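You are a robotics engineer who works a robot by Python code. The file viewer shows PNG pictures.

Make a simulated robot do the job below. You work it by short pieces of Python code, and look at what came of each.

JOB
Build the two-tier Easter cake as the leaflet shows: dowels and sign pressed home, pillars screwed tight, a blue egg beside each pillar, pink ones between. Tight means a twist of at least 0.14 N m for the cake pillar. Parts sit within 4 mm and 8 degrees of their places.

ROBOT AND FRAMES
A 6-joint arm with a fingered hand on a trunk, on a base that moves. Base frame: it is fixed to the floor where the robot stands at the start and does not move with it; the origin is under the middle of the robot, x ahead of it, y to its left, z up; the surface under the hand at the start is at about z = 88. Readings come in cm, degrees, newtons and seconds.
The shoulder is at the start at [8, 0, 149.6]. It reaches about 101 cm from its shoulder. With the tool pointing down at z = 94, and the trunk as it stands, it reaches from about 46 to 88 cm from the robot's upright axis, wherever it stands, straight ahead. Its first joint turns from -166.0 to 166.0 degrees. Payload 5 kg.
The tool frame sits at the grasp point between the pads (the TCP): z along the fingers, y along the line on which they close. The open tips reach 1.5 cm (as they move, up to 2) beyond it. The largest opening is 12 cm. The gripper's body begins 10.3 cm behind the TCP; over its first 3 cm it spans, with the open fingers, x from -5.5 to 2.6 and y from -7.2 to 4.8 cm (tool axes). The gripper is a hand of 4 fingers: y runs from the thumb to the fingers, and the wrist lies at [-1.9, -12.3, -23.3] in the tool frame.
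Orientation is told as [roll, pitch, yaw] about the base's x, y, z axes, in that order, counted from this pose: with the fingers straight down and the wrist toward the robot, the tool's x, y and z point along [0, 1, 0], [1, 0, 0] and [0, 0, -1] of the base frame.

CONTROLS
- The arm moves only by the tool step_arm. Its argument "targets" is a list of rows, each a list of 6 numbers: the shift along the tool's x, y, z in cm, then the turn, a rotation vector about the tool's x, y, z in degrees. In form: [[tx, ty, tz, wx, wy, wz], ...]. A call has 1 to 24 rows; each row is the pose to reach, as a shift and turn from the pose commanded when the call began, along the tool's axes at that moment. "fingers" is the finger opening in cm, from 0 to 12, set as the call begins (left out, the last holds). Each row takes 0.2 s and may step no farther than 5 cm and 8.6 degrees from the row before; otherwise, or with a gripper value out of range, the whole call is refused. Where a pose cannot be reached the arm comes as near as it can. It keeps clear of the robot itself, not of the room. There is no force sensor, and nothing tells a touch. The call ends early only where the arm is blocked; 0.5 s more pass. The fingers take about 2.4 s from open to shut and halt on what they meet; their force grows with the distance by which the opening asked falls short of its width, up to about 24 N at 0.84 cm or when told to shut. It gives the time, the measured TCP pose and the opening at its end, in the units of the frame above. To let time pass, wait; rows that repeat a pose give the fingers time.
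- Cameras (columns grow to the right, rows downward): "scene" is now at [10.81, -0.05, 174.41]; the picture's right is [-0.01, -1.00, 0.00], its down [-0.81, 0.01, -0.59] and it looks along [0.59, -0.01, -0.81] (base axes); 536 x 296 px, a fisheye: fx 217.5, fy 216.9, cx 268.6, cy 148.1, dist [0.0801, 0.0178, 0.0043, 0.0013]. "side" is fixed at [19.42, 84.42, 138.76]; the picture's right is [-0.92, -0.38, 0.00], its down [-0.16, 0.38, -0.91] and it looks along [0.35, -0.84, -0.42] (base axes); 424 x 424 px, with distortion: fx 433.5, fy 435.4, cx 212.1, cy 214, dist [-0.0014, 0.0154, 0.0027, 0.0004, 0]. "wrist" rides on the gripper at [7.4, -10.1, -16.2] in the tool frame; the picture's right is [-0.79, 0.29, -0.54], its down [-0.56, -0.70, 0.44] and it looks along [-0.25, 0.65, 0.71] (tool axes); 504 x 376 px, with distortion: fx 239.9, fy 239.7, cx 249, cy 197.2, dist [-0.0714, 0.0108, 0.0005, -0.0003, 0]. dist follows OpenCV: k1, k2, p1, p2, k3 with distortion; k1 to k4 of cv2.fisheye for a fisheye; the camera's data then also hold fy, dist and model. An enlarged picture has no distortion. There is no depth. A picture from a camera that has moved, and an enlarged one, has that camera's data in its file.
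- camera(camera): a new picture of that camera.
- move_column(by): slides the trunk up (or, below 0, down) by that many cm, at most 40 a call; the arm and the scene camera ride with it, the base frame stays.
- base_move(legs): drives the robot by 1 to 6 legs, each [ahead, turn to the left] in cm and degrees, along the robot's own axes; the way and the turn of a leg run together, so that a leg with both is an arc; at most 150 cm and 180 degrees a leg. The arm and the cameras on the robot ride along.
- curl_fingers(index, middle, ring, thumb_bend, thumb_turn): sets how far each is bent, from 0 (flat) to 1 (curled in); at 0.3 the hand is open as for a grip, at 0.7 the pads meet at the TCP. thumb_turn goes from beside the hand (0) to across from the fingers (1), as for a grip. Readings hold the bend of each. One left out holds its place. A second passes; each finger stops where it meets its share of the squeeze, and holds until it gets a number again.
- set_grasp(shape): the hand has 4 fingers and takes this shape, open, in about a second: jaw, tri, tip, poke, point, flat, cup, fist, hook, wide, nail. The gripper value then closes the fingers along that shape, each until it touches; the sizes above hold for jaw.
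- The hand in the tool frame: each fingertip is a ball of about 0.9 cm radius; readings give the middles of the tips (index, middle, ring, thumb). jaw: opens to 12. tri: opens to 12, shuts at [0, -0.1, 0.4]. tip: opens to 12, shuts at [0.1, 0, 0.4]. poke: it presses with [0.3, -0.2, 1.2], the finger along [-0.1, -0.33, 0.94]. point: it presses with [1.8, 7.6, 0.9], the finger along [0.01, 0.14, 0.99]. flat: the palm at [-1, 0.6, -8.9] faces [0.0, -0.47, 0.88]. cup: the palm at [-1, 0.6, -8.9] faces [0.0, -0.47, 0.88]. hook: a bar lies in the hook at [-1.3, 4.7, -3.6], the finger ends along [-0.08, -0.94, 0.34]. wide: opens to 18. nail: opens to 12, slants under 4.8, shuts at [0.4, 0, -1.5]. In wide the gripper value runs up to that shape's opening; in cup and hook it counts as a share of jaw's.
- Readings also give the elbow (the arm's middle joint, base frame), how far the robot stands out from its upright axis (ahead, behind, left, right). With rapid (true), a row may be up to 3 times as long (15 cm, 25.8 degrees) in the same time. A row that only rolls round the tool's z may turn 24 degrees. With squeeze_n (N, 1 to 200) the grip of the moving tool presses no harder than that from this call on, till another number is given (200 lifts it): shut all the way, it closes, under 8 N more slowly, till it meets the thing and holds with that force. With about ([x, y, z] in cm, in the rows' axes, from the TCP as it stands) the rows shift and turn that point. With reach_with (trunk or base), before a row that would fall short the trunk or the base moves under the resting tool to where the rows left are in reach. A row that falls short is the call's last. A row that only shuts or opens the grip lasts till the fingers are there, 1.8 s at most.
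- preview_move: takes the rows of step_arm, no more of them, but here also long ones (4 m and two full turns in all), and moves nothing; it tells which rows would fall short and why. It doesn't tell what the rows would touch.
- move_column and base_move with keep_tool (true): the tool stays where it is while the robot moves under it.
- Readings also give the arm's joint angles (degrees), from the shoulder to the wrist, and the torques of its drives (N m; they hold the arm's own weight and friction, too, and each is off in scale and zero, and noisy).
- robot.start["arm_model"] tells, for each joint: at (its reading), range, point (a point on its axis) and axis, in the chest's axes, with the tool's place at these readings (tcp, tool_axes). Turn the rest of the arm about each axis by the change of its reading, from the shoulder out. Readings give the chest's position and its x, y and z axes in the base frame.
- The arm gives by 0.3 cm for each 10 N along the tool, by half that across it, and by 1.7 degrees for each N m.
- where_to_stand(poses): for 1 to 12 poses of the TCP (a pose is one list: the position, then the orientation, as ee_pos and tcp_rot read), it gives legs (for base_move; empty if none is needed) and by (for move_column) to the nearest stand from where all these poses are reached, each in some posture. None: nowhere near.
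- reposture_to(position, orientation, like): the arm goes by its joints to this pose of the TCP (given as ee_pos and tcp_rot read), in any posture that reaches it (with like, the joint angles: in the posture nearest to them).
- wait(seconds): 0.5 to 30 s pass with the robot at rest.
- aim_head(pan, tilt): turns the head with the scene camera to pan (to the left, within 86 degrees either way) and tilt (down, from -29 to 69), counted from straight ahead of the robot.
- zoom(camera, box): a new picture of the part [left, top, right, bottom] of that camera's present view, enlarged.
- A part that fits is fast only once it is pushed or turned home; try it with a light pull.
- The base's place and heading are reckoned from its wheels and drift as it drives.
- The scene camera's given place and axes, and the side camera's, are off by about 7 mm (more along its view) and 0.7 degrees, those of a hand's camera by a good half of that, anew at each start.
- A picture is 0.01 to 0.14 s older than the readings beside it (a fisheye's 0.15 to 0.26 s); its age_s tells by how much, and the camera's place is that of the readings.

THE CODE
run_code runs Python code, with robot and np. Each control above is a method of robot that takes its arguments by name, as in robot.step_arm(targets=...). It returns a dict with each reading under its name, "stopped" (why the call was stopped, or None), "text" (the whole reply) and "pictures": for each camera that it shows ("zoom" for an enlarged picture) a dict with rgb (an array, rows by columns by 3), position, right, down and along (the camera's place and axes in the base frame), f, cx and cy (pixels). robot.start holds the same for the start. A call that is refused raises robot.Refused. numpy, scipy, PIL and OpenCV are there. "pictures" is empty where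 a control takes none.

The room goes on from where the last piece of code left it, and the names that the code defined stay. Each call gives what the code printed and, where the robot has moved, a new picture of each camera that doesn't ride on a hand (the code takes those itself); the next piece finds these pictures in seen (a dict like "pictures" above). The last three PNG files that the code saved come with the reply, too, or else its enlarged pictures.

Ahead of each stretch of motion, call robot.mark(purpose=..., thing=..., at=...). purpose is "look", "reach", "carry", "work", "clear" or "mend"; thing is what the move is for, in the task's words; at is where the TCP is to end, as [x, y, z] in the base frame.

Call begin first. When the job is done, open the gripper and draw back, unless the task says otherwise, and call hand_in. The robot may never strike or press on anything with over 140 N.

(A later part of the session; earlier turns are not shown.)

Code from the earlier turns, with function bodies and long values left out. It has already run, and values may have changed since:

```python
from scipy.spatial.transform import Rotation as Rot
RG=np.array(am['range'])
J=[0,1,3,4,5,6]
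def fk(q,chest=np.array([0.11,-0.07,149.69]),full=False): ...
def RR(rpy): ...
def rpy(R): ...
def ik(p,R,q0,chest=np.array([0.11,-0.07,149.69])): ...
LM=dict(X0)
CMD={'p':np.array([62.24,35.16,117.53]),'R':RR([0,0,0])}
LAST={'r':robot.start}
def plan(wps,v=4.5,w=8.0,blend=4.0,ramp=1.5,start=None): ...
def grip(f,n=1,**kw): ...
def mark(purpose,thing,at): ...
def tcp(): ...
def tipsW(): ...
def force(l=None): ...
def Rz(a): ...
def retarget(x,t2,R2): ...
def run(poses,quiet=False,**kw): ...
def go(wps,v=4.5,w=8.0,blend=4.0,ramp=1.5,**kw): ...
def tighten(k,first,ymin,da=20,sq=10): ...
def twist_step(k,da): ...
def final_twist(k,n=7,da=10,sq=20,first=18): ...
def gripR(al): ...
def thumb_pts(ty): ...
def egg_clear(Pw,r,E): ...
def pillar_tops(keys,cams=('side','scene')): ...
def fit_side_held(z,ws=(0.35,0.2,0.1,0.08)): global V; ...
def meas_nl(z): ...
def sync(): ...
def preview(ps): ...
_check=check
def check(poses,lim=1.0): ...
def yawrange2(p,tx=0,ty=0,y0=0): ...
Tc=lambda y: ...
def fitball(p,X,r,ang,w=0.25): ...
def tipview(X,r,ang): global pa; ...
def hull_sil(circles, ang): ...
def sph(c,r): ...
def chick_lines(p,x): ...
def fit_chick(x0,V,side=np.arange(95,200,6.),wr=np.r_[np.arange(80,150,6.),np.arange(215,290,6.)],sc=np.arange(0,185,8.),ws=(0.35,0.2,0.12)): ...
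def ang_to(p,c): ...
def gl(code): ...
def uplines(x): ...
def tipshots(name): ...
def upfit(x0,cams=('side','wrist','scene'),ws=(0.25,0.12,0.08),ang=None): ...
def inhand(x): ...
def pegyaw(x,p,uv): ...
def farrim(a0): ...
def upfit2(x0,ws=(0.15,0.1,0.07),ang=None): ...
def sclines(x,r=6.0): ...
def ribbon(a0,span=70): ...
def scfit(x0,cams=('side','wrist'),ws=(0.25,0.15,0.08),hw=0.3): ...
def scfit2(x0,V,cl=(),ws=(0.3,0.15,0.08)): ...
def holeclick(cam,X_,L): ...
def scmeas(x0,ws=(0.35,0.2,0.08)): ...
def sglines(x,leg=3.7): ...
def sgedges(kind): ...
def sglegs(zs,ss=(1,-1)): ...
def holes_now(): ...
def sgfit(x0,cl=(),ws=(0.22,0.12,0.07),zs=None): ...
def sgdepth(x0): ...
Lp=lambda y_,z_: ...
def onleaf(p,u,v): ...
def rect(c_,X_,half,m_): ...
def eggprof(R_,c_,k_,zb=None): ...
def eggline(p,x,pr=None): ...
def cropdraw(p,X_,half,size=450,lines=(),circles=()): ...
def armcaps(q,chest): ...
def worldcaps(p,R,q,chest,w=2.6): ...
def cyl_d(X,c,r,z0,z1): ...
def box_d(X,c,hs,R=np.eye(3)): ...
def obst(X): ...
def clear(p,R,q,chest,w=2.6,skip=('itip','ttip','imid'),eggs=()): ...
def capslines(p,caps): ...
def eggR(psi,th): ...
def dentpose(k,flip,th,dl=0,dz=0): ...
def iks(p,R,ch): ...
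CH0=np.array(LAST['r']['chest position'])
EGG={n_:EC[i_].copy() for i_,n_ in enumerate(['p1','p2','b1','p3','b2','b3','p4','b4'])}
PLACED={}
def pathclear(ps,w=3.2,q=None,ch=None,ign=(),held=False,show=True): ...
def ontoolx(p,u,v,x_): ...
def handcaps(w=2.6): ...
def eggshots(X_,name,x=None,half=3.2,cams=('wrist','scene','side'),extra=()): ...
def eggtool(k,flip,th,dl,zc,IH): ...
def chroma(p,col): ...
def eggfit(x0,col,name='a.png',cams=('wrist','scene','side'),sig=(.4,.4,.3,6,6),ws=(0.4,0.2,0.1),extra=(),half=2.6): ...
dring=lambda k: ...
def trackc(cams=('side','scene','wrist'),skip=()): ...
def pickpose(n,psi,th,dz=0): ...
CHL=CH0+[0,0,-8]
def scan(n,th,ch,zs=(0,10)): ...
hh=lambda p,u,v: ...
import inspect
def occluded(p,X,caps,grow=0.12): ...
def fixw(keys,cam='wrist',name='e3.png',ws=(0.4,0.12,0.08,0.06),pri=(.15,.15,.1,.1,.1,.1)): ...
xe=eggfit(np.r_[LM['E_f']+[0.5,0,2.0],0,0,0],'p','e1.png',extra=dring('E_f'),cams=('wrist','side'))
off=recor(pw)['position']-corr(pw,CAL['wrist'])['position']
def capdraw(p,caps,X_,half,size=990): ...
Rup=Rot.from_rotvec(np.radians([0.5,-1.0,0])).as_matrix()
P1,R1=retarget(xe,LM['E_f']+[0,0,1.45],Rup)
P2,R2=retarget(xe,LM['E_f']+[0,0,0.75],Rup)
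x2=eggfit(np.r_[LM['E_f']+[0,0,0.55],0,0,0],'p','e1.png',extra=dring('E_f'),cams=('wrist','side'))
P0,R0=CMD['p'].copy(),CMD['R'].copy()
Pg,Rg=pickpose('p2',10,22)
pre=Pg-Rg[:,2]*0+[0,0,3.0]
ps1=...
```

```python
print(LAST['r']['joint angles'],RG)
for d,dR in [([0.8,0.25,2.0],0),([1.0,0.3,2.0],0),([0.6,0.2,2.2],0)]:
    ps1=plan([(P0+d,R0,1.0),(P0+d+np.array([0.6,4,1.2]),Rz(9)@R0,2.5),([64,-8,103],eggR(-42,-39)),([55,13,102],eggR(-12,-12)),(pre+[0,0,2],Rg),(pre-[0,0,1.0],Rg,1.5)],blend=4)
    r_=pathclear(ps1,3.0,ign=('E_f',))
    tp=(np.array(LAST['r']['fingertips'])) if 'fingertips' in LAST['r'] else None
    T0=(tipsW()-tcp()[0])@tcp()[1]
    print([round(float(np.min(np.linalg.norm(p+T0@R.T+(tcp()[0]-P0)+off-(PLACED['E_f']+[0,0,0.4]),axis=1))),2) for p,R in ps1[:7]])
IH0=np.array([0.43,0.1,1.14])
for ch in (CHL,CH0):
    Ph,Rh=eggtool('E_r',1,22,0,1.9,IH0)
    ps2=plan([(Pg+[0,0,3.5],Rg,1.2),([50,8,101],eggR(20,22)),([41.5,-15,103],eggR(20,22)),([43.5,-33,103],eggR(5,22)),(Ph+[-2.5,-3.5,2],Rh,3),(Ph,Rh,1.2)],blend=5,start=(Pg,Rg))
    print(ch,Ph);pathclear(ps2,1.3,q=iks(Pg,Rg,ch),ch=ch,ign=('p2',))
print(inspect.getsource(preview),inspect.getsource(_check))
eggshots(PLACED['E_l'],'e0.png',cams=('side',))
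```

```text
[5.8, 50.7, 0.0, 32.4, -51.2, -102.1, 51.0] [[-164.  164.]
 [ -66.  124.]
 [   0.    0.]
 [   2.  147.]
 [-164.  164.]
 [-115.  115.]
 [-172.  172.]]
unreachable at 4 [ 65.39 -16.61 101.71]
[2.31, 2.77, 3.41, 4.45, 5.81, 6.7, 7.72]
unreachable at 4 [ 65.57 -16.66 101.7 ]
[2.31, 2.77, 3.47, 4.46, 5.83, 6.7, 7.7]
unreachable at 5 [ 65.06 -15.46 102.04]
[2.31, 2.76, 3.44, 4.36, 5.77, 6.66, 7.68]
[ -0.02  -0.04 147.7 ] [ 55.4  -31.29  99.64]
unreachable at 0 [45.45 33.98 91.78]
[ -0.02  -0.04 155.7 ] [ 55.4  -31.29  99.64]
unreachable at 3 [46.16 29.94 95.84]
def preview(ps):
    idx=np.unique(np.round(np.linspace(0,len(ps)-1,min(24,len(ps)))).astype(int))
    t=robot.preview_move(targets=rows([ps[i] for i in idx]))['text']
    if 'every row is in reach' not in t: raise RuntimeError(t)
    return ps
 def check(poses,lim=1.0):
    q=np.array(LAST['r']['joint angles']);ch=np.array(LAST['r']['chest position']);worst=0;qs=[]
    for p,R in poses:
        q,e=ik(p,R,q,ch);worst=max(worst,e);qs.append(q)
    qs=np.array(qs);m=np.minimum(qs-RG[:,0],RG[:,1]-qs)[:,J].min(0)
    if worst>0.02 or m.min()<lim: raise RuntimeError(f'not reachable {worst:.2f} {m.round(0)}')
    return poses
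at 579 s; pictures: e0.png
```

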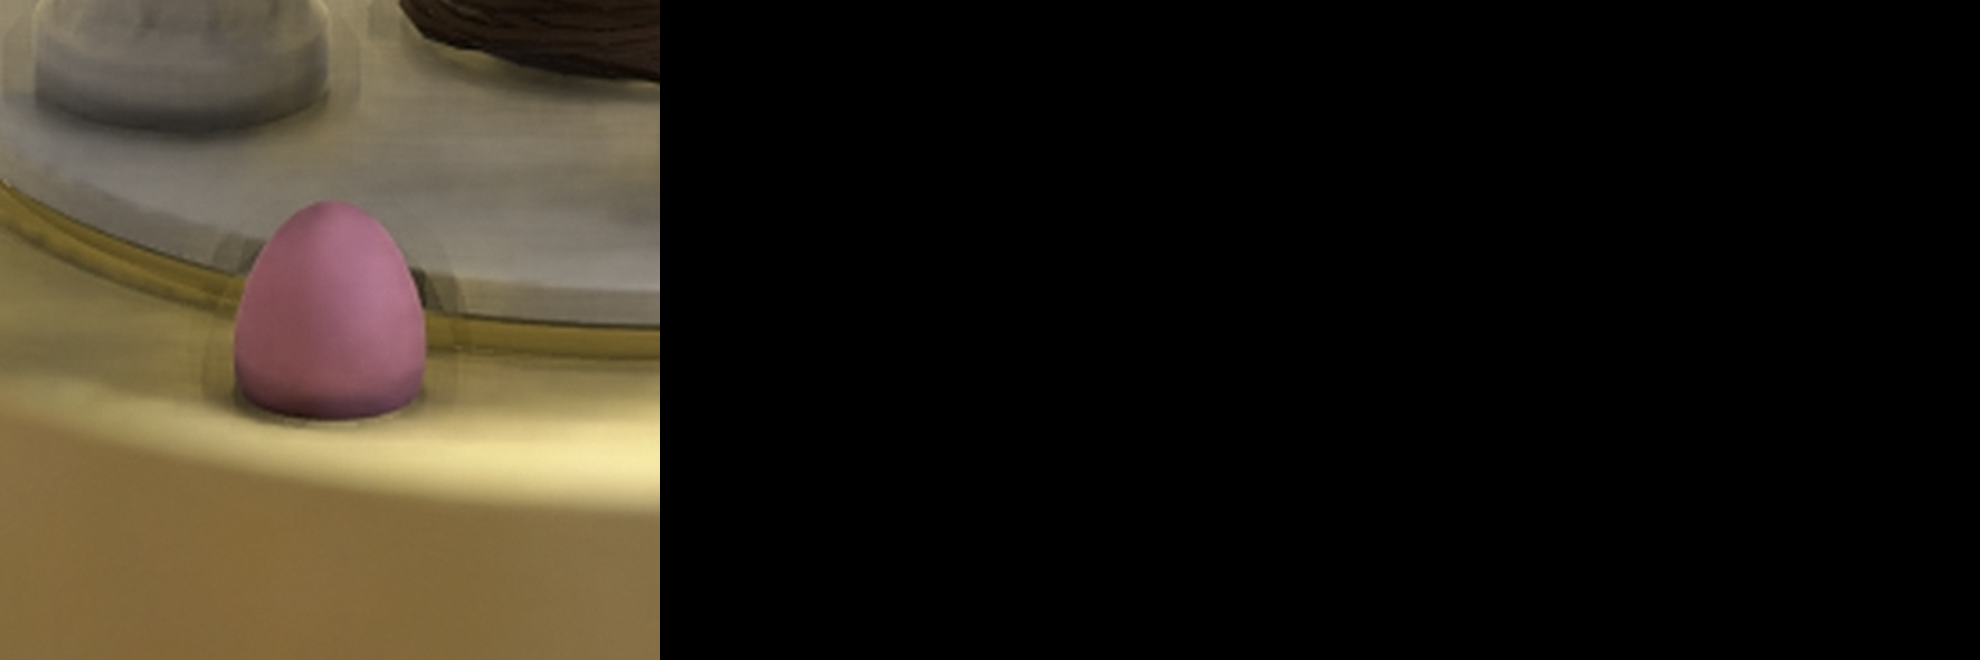

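```python
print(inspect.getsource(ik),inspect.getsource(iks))
def qlist(ps,q=None,ch=None):
    q=np.array(LAST['r']['joint angles']) if q is None else q;ch=np.array(LAST['r']['chest position']) if ch is None else ch
    for i,(p,R) in enumerate(ps):
        q,e=ik(p,R,q,ch);print(i,p.round(1),np.round(rpy(R),0),q.round(0),round(e,3))
qlist(ps1)
print(iks(Pg,Rg,CHL),iks(Pg,Rg,CH0),Pg,rpy(Rg))
eggshots(PLACED['E_l'],'e0.png',cams=('side',))
```

```text
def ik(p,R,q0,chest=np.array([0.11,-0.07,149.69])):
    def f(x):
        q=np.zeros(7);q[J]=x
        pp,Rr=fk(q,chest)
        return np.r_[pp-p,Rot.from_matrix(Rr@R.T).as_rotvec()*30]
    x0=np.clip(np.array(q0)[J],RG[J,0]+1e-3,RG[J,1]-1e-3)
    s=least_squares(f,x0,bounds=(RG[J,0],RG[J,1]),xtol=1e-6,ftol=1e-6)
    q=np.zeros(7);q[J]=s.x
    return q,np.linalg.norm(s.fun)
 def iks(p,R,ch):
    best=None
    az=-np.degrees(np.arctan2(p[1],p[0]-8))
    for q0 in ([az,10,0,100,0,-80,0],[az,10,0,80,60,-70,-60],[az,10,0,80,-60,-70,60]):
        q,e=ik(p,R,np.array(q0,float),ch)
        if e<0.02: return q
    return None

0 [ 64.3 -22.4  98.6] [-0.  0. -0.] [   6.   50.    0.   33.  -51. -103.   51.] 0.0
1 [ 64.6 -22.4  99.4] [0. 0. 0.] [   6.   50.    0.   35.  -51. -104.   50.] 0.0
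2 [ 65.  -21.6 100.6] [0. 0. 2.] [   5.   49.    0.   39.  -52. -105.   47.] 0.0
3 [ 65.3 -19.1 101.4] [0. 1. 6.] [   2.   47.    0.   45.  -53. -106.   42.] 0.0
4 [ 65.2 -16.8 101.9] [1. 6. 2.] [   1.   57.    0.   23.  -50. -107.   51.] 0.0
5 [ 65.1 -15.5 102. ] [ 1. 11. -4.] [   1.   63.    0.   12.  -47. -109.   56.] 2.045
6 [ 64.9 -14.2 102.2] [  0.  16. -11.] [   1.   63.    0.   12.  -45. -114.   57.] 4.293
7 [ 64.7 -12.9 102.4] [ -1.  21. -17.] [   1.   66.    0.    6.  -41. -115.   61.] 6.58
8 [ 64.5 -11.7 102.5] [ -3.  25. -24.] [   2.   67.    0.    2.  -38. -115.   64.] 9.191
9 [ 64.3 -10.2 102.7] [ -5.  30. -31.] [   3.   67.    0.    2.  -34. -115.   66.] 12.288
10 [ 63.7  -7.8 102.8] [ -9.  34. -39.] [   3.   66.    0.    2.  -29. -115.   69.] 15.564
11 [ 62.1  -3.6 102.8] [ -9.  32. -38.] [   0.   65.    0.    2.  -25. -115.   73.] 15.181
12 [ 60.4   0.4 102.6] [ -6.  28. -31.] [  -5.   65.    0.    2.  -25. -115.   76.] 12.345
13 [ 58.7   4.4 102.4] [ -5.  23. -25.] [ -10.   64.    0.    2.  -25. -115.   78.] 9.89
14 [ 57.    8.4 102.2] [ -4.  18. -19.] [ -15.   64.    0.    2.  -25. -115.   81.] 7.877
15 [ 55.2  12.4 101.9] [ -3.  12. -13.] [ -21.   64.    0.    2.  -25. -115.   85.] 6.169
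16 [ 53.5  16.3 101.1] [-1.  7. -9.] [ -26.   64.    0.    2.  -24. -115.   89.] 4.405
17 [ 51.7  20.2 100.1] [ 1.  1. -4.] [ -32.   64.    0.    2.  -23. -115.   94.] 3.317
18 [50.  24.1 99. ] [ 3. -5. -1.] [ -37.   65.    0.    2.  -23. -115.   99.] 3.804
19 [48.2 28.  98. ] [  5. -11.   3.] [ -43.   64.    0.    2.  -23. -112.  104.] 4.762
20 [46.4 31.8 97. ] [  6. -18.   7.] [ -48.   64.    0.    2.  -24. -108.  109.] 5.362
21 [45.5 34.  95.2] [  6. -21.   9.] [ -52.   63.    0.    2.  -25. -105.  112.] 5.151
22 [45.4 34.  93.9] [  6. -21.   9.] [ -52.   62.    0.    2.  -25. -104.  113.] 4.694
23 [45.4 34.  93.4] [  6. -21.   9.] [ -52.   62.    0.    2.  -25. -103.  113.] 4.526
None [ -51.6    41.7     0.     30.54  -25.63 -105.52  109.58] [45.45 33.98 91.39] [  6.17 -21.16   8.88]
at 579 s; pictures: e0.png
```

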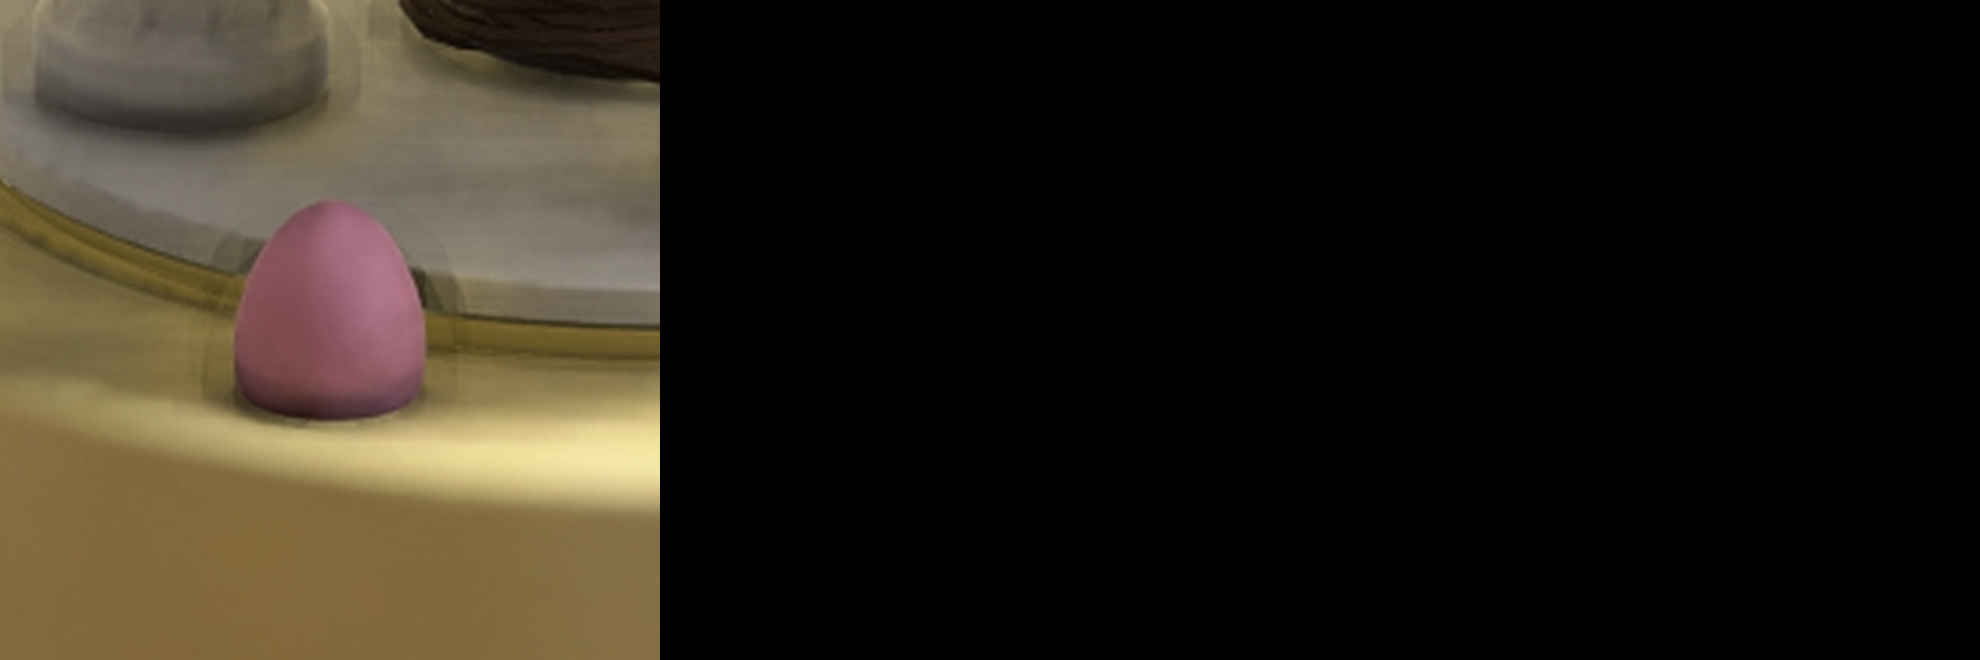

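```python
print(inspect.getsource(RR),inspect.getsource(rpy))
import types
used={}
def names(co):
    s=set(co.co_names)
    for c in co.co_consts:
        if isinstance(c,types.CodeType): s|=names(c)
    return s
G=globals()
for n,f in list(G.items()):
    if isinstance(f,types.FunctionType) and f.__globals__ is G:
        for u in names(f.__code__):
            if u in G and not callable(G[u]) and not isinstance(G[u],types.ModuleType): used.setdefault(u,[]).append(n)
print({k:v[:4] for k,v in used.items()})
R0=np.array([[0,1,0],[1,0,0],[0,0,-1.]])
print(rpy(CMD['R']),LAST['r']['tcp_rot'],fk(np.array(LAST['r']['joint angles']),np.array(LAST['r']['chest position']))[0],LAST['r']['ee_pos'])
eggshots(PLACED['E_l'],'e0.png',cams=('side',))
```

```text
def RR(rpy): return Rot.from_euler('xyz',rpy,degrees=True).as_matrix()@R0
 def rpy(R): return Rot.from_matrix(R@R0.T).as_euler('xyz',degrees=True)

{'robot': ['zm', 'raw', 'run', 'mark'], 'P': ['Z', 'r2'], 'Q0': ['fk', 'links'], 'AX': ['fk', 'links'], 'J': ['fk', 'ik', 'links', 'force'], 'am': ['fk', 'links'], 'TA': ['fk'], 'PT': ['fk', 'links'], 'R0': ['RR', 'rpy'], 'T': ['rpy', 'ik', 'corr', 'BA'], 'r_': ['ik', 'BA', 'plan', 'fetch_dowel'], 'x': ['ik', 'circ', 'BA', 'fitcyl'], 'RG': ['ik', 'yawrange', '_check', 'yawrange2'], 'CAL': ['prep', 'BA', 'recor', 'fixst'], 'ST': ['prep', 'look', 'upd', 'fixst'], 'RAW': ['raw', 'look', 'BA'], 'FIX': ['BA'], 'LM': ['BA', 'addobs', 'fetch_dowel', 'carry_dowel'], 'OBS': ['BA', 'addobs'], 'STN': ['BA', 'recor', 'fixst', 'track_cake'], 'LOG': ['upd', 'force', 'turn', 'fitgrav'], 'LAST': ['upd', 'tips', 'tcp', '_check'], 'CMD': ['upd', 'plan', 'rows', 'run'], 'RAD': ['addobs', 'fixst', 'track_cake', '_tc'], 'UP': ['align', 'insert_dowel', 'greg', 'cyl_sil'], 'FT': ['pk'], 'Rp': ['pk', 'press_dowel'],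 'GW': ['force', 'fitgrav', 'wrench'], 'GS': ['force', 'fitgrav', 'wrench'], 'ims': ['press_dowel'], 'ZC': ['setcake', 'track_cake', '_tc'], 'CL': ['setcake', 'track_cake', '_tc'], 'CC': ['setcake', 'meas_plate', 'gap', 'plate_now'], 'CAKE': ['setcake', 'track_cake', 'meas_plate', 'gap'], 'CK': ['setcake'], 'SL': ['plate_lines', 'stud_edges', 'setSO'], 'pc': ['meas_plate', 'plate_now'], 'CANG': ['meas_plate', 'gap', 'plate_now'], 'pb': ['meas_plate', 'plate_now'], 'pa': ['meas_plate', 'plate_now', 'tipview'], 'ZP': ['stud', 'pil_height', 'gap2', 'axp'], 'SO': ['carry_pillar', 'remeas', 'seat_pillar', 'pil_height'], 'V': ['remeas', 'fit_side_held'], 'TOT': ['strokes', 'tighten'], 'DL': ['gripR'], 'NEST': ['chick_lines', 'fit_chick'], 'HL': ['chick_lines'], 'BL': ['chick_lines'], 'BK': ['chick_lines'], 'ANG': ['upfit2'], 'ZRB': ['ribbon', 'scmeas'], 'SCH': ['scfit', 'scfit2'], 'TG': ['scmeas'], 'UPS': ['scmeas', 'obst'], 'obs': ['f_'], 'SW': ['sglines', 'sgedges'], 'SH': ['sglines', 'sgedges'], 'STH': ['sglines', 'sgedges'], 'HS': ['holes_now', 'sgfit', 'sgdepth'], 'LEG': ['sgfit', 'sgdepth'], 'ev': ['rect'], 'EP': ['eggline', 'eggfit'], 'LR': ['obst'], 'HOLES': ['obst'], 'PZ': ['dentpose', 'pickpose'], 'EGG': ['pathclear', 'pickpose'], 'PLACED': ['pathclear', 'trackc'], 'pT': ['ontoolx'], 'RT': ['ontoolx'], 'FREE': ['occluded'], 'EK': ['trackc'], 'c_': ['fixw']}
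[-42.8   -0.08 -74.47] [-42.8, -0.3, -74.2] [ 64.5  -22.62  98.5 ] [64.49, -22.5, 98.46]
at 579 s; pictures: e0.png
```

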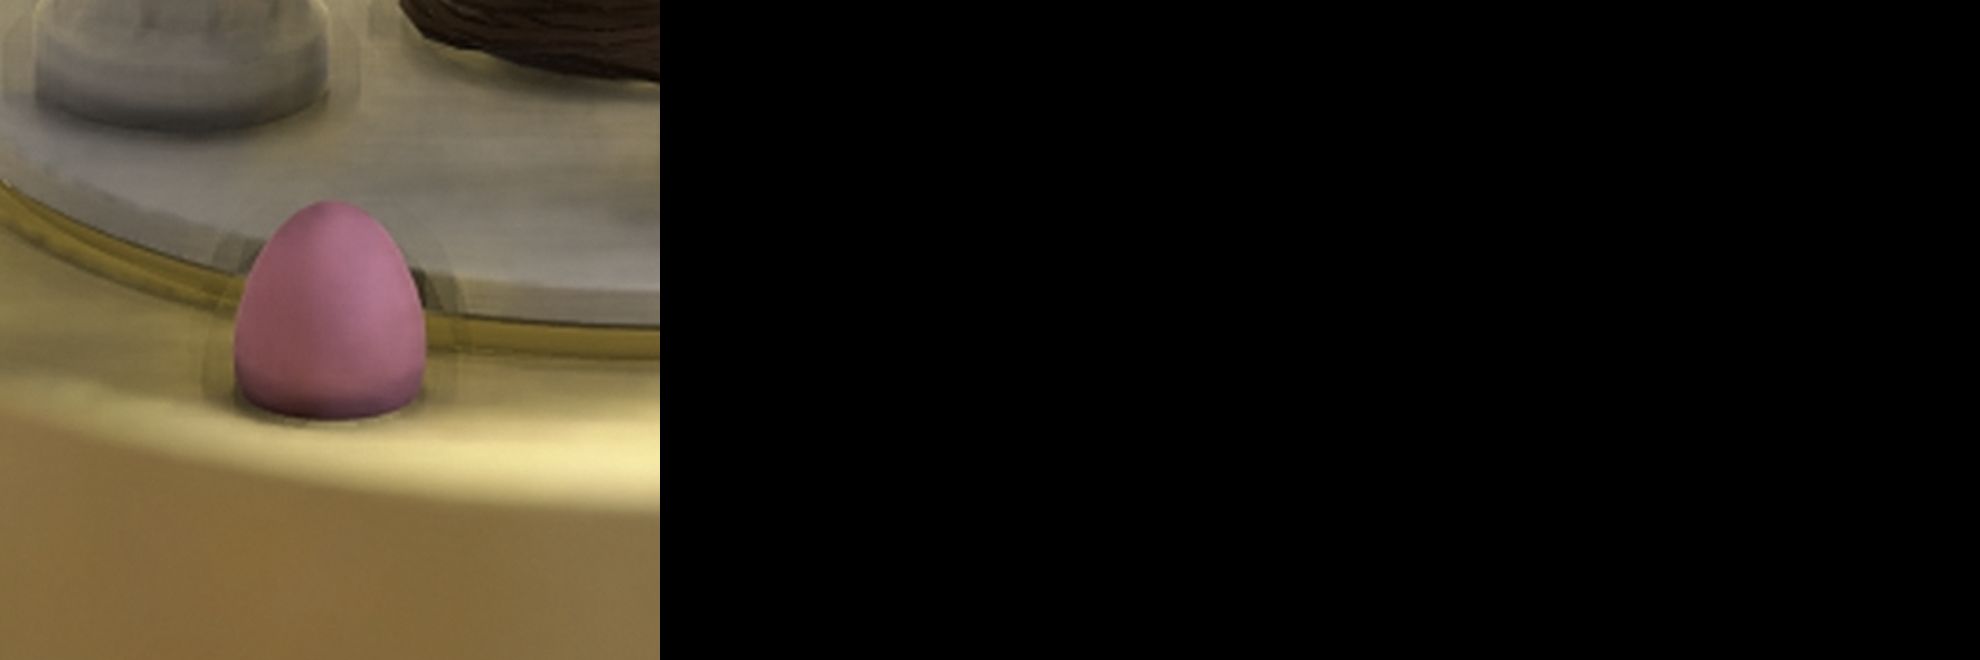

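```python
Pa,Ra=CMD['p'].copy(),CMD['R'].copy()
Pg,Rg=pickpose('p2',10,22)
ps1=plan([(Pa+[1.0,0.3,2.0],Ra,1.0),(Pa+[1.7,4.3,3.2],Rz(9)@Ra,2.5),([64,-8,103],eggR(-42,-39)),([55,13,102],eggR(-12,-12)),(Pg+[0,0,5],Rg),(Pg+[0,0,2],Rg,1.5)],blend=4)
pathclear(ps1,3.0,ign=('E_f',))
IH0=np.array([0.43,0.1,1.14])
for ch in (CHL,CH0):
    Ph,Rh=eggtool('E_r',1,22,0,1.9,IH0)
    ps2=plan([(Pg+[0,0,3.5],Rg,1.2),([50,8,101],eggR(20,22)),([41.5,-15,103],eggR(20,22)),([43.5,-33,103],eggR(5,22)),(Ph+[-2.5,-3.5,2],Rh,3),(Ph,Rh,1.2)],blend=5,start=(Pg,Rg))
    print(ch,Ph);pathclear(ps2,1.3,q=iks(Pg,Rg,ch),ch=ch,ign=('p2',))
    qlist(ps2[::2],iks(Pg,Rg,ch),ch)
eggshots(PLACED['E_l'],'e0.png',cams=('side',))
```

```text
rows 20 joint margin 9.1 wrist dist 34.3 clear [((0.67, 'rdist', 'uplate'), 0), ((0.97, 'rdist', 'uplate'), 1), ((1.33, 'ttip', 'egg'), 19)]
[ -0.02  -0.04 147.7 ] [ 55.31 -32.21  99.32]
unreachable at 13 [ 42.63 -12.2  102.74]
0 [45.3 33.7 91.8] [22.  0. 10.] [-38.  -4.   0. 111.  -1. -64.  36.] 0.0
1 [45.4 33.3 94.5] [22.  0. 10.] [-37.  -4.   0. 115.  -1. -69.  35.] 0.0
2 [46.8 25.4 96.8] [22.  0. 13.] [-23.  -6.   0. 121.  12. -74.  18.] 0.0
3 [48.4 17.  98.8] [22.  0. 16.] [ -6.  -5.   0. 124.  24. -83.   2.] 0.0
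4 [ 49.4   8.5 100.7] [22.  0. 19.] [  9.  -1.   0. 123.  34. -94. -10.] 0.0
5 [ 47.1   0.2 101.7] [22.  0. 20.] [  24.   -0.    0.  124.   40. -103.  -20.] 0.0
6 [ 44.1  -8.1 102.4] [22.  0. 20.] [  38.    2.    0.  122.   46. -112.  -28.] 0.0
7 [ 41.9 -16.5 103. ] [22.  0. 18.] [  50.    7.    0.  116.   49. -115.  -35.] 1.145
8 [ 42.6 -25.3 103. ] [22.  0. 11.] [  57.   15.    0.  106.   48. -115.  -37.] 0.403
9 [ 45.2 -32.8 102.7] [22.  0.  5.] [  60.   22.    0.   95.   46. -110.  -38.] 0.0
10 [ 50.7 -35.1 101.7] [22.  0.  1.] [  56.   27.    0.   85.   43. -102.  -36.] 0.0
11 [ 53.9 -34.2 100.4] [22.  0. -1.] [ 53.  28.   0.  82.  42. -97. -35.] 0.0
12 [ 55.1 -32.5  99.5] [22.  0. -1.] [ 51.  27.   0.  82.  41. -95. -34.] 0.0
[ -0.02  -0.04 155.7 ] [ 55.31 -32.21  99.32]
rows 26 joint margin 6.8 wrist dist 31.4 clear [((0.05, 'palm', 'small'), 14), ((0.41, 'iprox', 'uplate'), 16), ((0.56, 'palm', 'small'), 13)]
0 [45.3 33.7 91.8] [22.  0. 10.] [-38.  -5.   0.  98.  -1. -51.  36.] 0.0
1 [45.4 33.3 94.5] [22.  0. 10.] [-37.  -5.   0. 103.  -1. -55.  35.] 0.0
2 [46.8 25.4 96.8] [22.  0. 13.] [-23.  -9.   0. 110.  13. -61.  15.] 0.0
3 [48.4 17.  98.8] [22.  0. 16.] [ -6.  -8.   0. 113.  25. -70.  -4.] 0.0
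4 [ 49.4   8.5 100.7] [22.  0. 19.] [  9.  -5.   0. 113.  34. -82. -18.] 0.0
5 [ 47.1   0.2 101.7] [22.  0. 20.] [ 24.  -4.   0. 114.  39. -92. -29.] 0.0
6 [ 44.1  -8.1 102.4] [22.  0. 20.] [  38.   -2.    0.  112.   43. -102.  -38.] 0.0
7 [ 41.9 -16.5 103. ] [22.  0. 18.] [  50.    4.    0.  107.   45. -108.  -45.] 0.0
8 [ 42.6 -25.3 103. ] [22.  0. 11.] [  57.   11.    0.   97.   44. -107.  -47.] 0.0
9 [ 45.2 -32.8 102.7] [22.  0.  5.] [  60.   20.    0.   85.   43. -101.  -47.] 0.0
10 [ 50.7 -35.1 101.7] [22.  0.  1.] [ 56.  25.   0.  75.  42. -93. -45.] 0.0
11 [ 53.9 -34.2 100.4] [22.  0. -1.] [ 53.  26.   0.  71.  41. -88. -43.] 0.0
12 [ 55.1 -32.5  99.5] [22.  0. -1.] [ 51.  25.   0.  71.  41. -86. -42.] 0.0
at 579 s; pictures: e0.png
```

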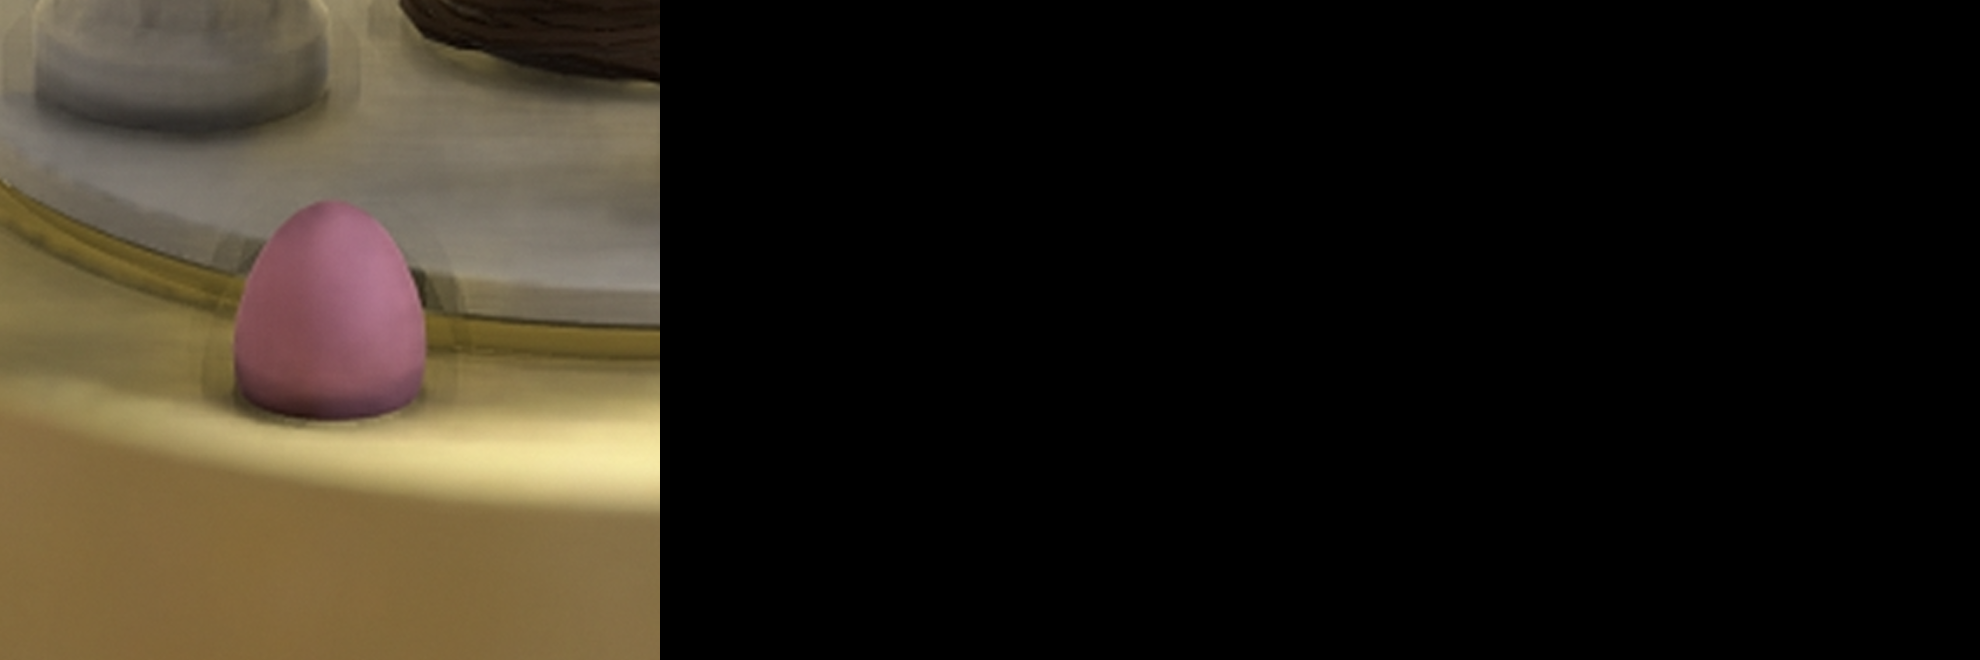

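```python
import time
def evalpath(ps,w,q,ch,ign=(),skipn=(2,4)):
    eggs=[v for k,v in {**EGG,**PLACED}.items() if k not in ign];mm=999;dmin=999;cs=[]
    for i,(p,R) in enumerate(ps):
        q,e=ik(p,R,q,ch)
        if e>0.02: return None
        mm=min(mm,np.minimum(q-RG[:,0],RG[:,1]-q)[J].min());wr=p+R@[-1.9,-12.3,-23.3];dmin=min(dmin,np.linalg.norm(wr[:2]-ch[:2]-[8,0]))
        if skipn[0]<=i<len(ps)-skipn[1]: cs.append(clear(p,R,q,ch,w,skip=(),eggs=eggs))
    return len(ps),round(mm,1),round(dmin,1),min(cs)
q0=iks(Pg,Rg,CH0);t0=time.time()
for x1,x2,ps_1,ps_2,z in [(40.5,39,5,0,102),(40,38.5,10,0,101),(40,39,0,-10,101),(41,40,-5,-20,101),(39,37.5,15,5,101),(40,39,5,-10,100)]:
    ps2=plan([(Pg+[0,0,3.5],Rg,1.2),([51,9,100],eggR(15,22)),([x1,-11,z],eggR(ps_1,22)),([x2,-26,z],eggR(ps_2,22)),([47,-37,102],eggR(-5,22)),(Ph+[-1.5,-3.0,1.5],Rh,3),(Ph,Rh,1.2)],blend=6,start=(Pg,Rg))
    print(x1,x2,ps_1,ps_2,z,evalpath(ps2,1.3,q0,CH0,('p2',),(4,4)))
print(time.time()-t0)
pathclear(ps2[-5:],1.3,q=iks(*ps2[-5],CH0),ch=CH0)
eggshots(PLACED['E_l'],'e0.png',cams=('side',))
```

```text
40.5 39 5 0 102 (26, np.float64(12.5), np.float64(30.3), (2.8, 'iprox', 'uplate'))
40 38.5 10 0 101 (26, np.float64(12.7), np.float64(30.9), (3.06, 'palm', 'uplate'))
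40 39 0 -10 101 (26, np.float64(18.3), np.float64(28.9), (3.05, 'iprox', 'uplate'))
41 40 -5 -20 101 (26, np.float64(21.5), np.float64(28.4), (2.22, 'iprox', 'uplate'))
39 37.5 15 5 101 (26, np.float64(9.0), np.float64(31.3), (3.5, 'palm', 'uplate'))
40 39 5 -10 100 (26, np.float64(18.9), np.float64(30.0), (2.98, 'palm', 'uplate'))
4.838640928268433
rows 5 joint margin 25.7 wrist dist 55.0 clear [((1.84, 'ttip', 'cake'), 2), ((2.49, 'itip', 'cake'), 1), ((2.56, 'iprox', 'uplate'), 4)]
at 579 s; pictures: e0.png
```

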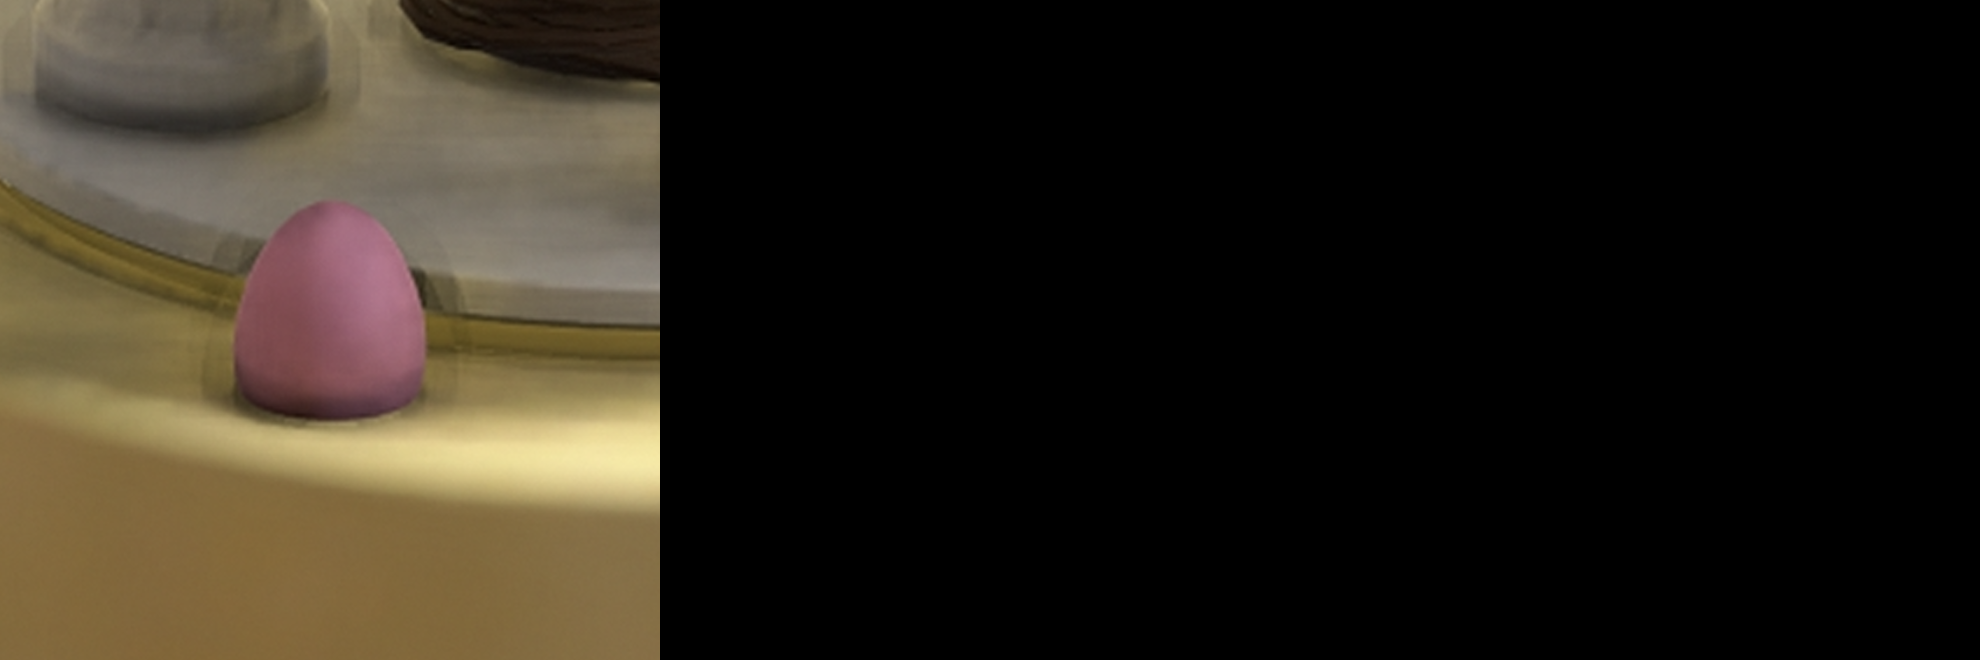

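```python
Pg,Rg=pickpose('p2',10,22)
ps1=plan([(Pa+[1.2,0.35,2.0],Ra,1.0),(Pa+[1.9,4.3,3.2],Rz(9)@Ra,2.5),([64,-8,102.5],eggR(-42,-39)),([55,13,101],eggR(-12,-12)),(Pg+[0,0,5],Rg),(Pg+[0,0,0.25],Rg,1.2)],blend=4)
pathclear(ps1,3.0,ign=('E_f','p2'));check(ps1)
mark('reach','pink egg',Pg)
run(ps1,fingers=3.2)
print(force()[0],tipsW())
eggshots(EGG['p2'],'e0.png')
trackc(cams=('side','scene'))
x_=eggfit(np.r_[PLACED['E_f'],0,0,0],'p','e1.png',cams=('side','scene'),extra=dring('E_f'))
```

```text
rows 22 joint margin 9.4 wrist dist 34.3 clear [((0.7, 'rdist', 'uplate'), 0), ((1.03, 'rdist', 'uplate'), 1), ((1.76, 'rdist', 'uplate'), 2)]
t 584.1 ee [45.36, 33.45, 91.64] [21.6, 0.0, 10.3] d [ 0.05 -0.25  0.01] [-0.39 -0.07  0.3 ] w 2.88 
[ 0.34 -0.15 -0.69] [[47.78 34.22 91.19]
 [45.49 30.29 96.49]
 [45.55 27.89 96.58]
 [42.76 33.11 91.27]]
cake [ 55.52 -22.57   0.71] change [ 0.01  0.   -0.01] n {'side': 1, 'scene': 4} maxres 0.02
egg [ 64.28 -22.73  97.09  -0.58  -0.78] sd [0.14 0.34 0.13 4.4  2.53] [('side', 33, 0.003), ('scene', 0, None)]
at 584 s; pictures: scene, side, e0.png, e1.png
```

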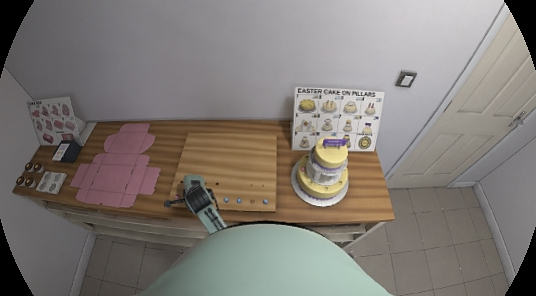

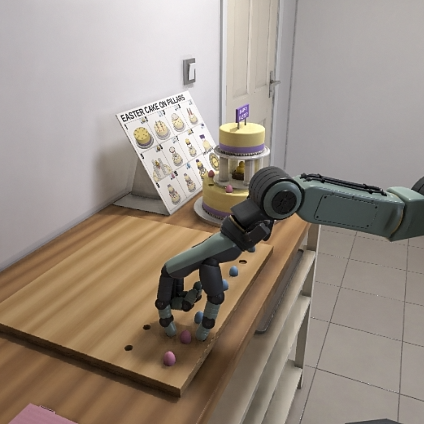

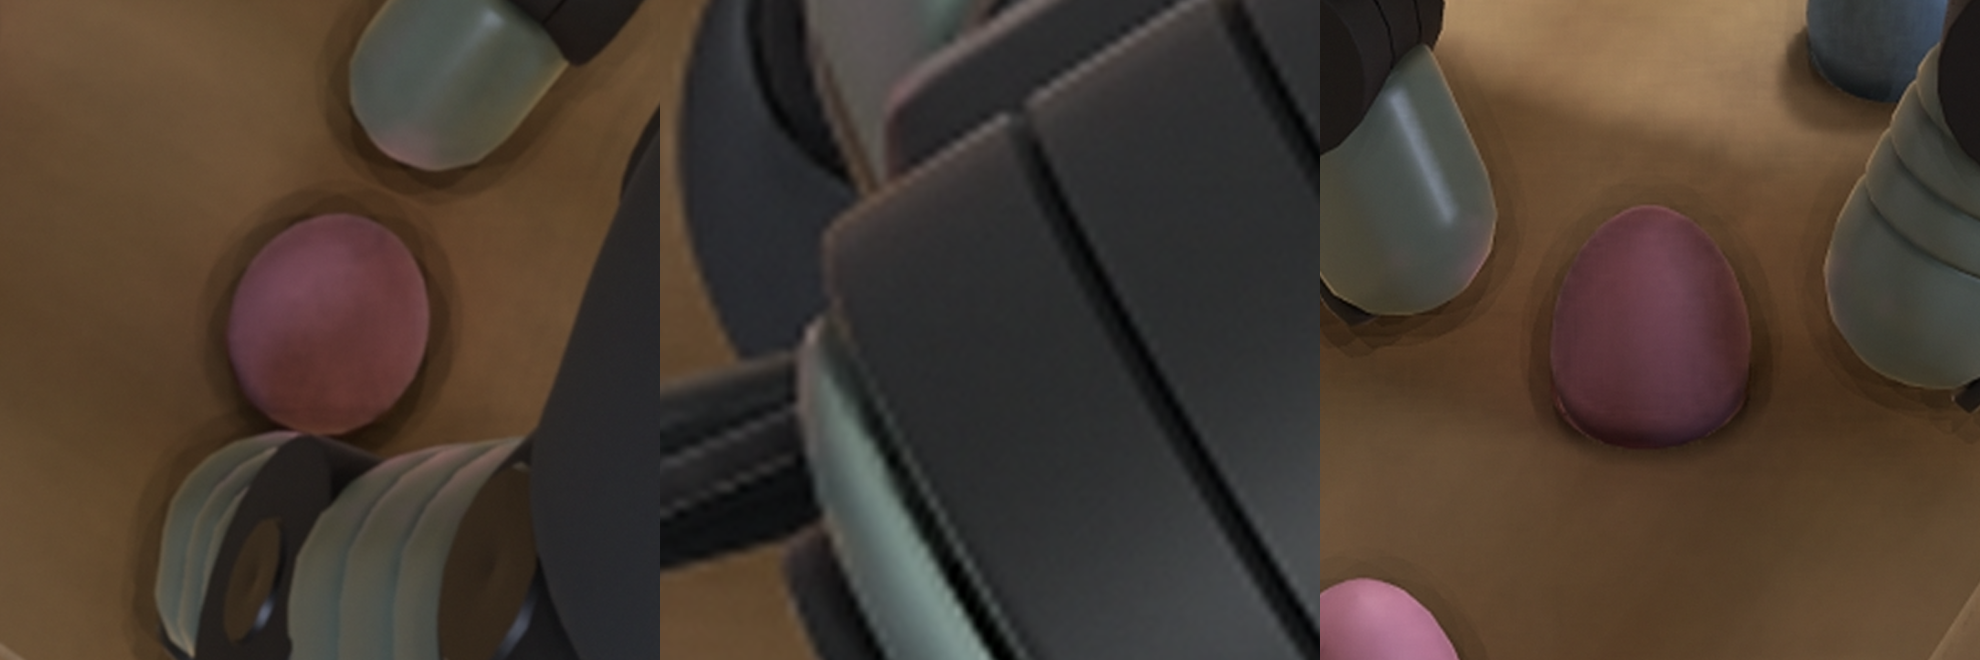

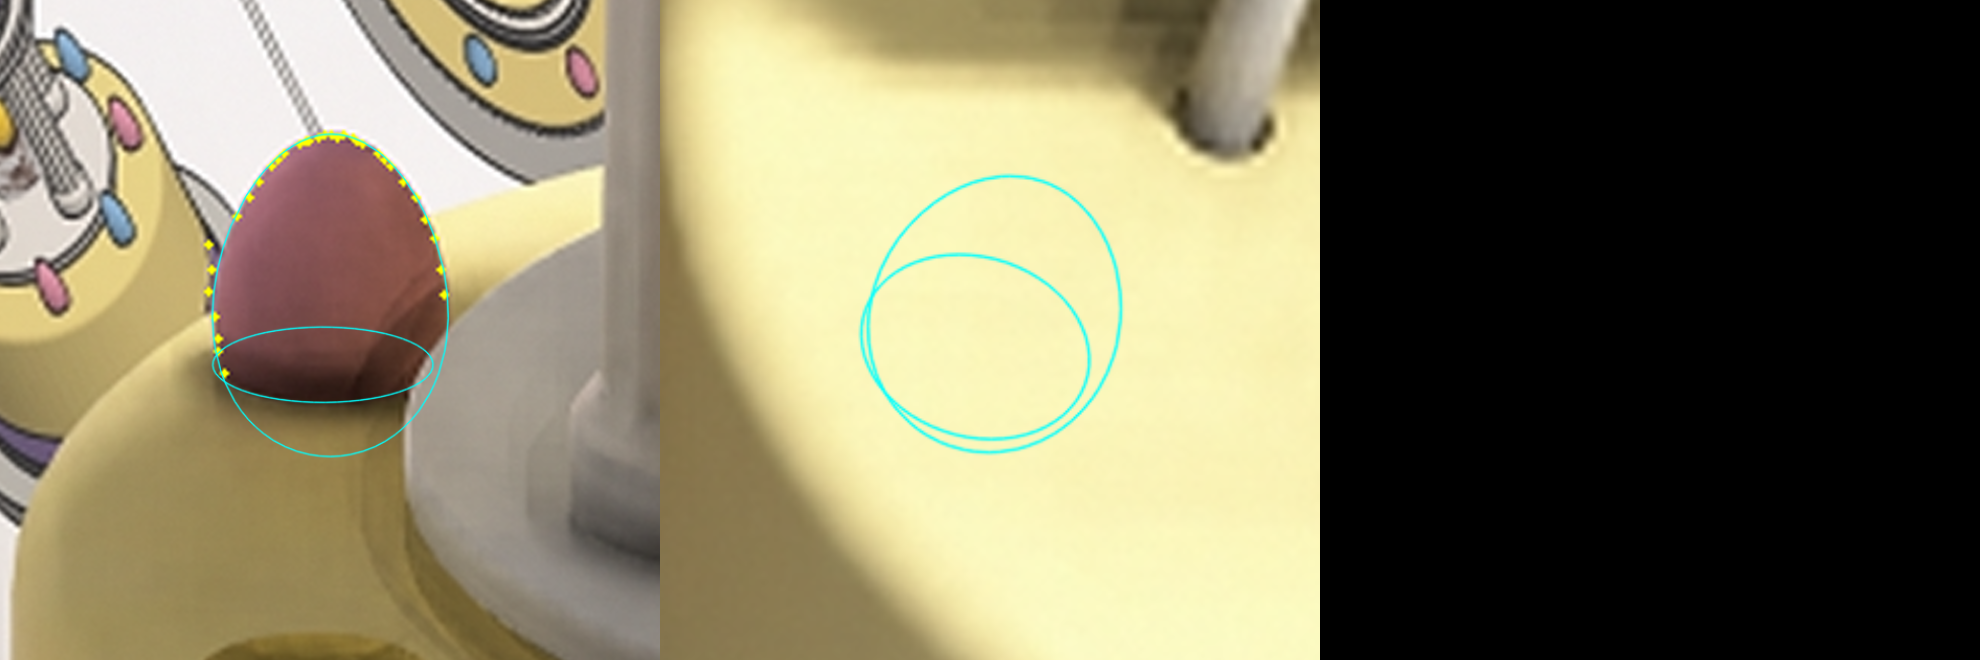

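```python
Pg=Pg+[0.05,0.1,0]
run([(Pg,Rg)],fingers=0.8,squeeze_n=3)
print(force()[0],tipsW())
xe=eggfit(np.r_[EGG['p2'],0,0,0],'p','e1.png',cams=('wrist','side'));print((xe[:3]-CMD['p'])@CMD['R'])
```

```text
t 584.7 ee [45.35, 33.65, 91.38] [21.6, 0.0, 10.3] d [-0.01 -0.15 -0.  ] [-0.39 -0.07  0.3 ] w 1.49 
[-0.69 -1.43  3.61] [[46.83 34.35 90.9 ]
 [45.48 30.49 96.23]
 [45.54 28.09 96.32]
 [43.38 33.37 91.05]]
egg [45.29 33.9  90.37 -3.22 -8.54] sd [0.01 0.01 0.02 2.54 1.71] [('wrist', 30, 0.021), ('side', 50, 0.021)]
[-0.27 -0.05  0.98]
at 585 s; pictures: scene, side, e1.png
```

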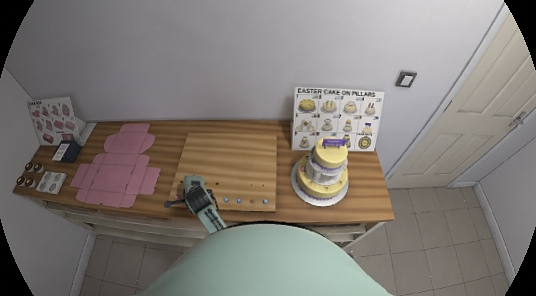

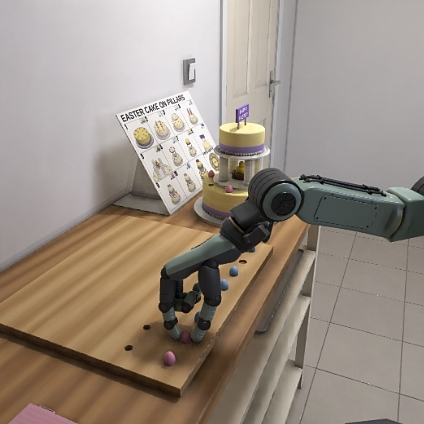

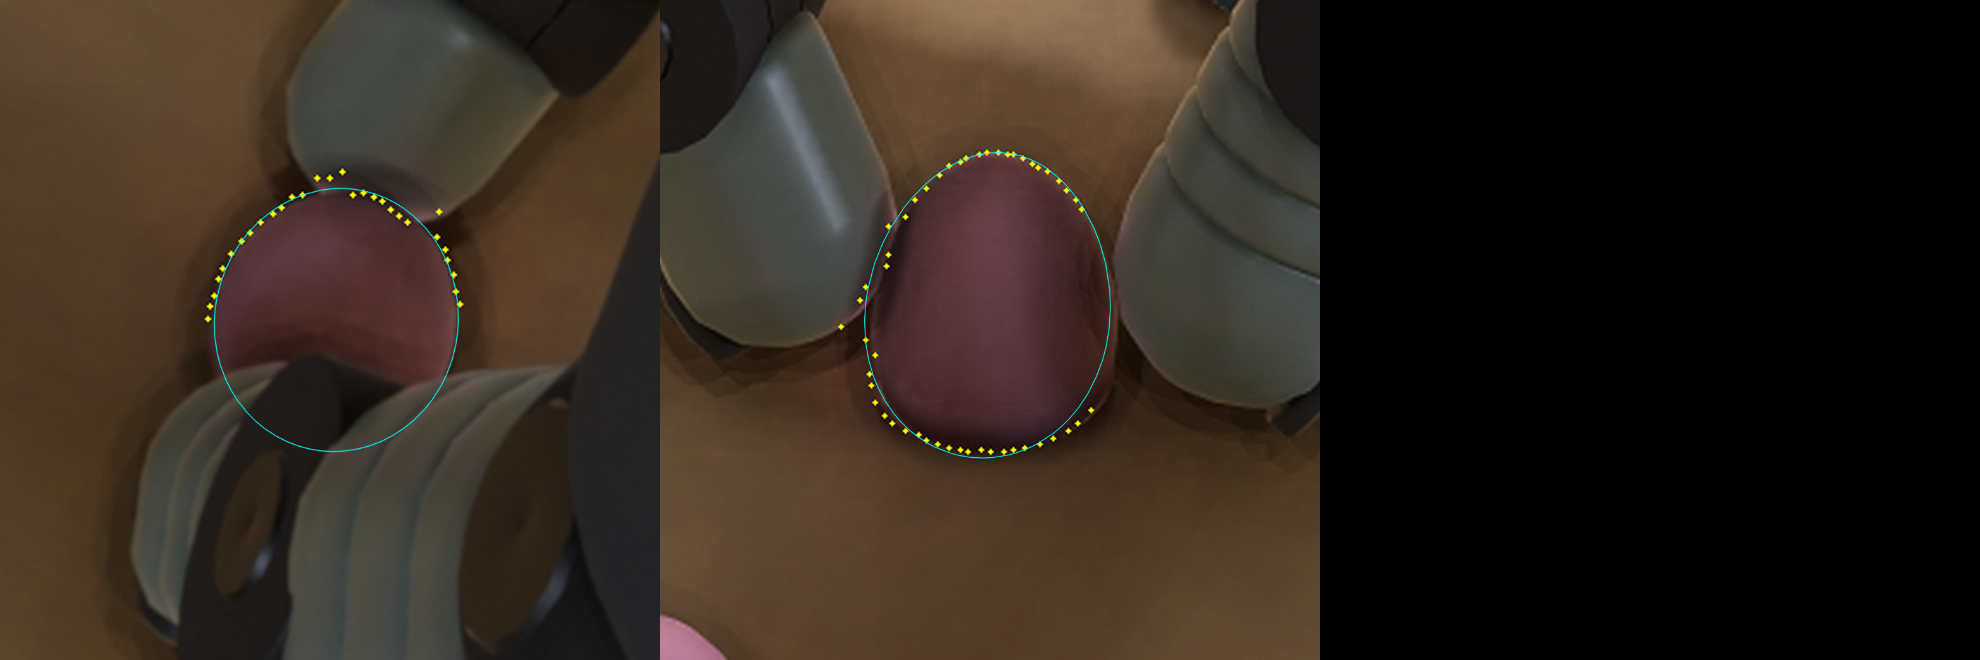

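```python
Pg=Pg+[0,0,0.12]
run([(Pg,Rg)],fingers=0.4,squeeze_n=3)
print(force()[0],tipsW())
xe=eggfit(np.r_[EGG['p2'],0,0,0],'p','e1.png',cams=('wrist','side'));print((xe[:3]-CMD['p'])@CMD['R'])
```

```text
t 585.4 ee [45.41, 33.58, 91.31] [21.6, 0.0, 10.3] d [ 0.05 -0.22 -0.19] [-0.39 -0.07  0.3 ] w 1.25 
[ 0.57 -0.84  1.45] [[46.69 34.33 90.83]
 [45.65 30.29 96.74]
 [45.62 27.8  96.7 ]
 [43.71 33.46 91.07]]
egg [45.22 33.83 90.35 -1.02 -4.33] sd [0.01 0.01 0.02 2.45 1.91] [('wrist', 27, 0.01), ('side', 46, 0.019)]
[-0.38 -0.13  1.09]
at 585 s; pictures: scene, side, e1.png
```

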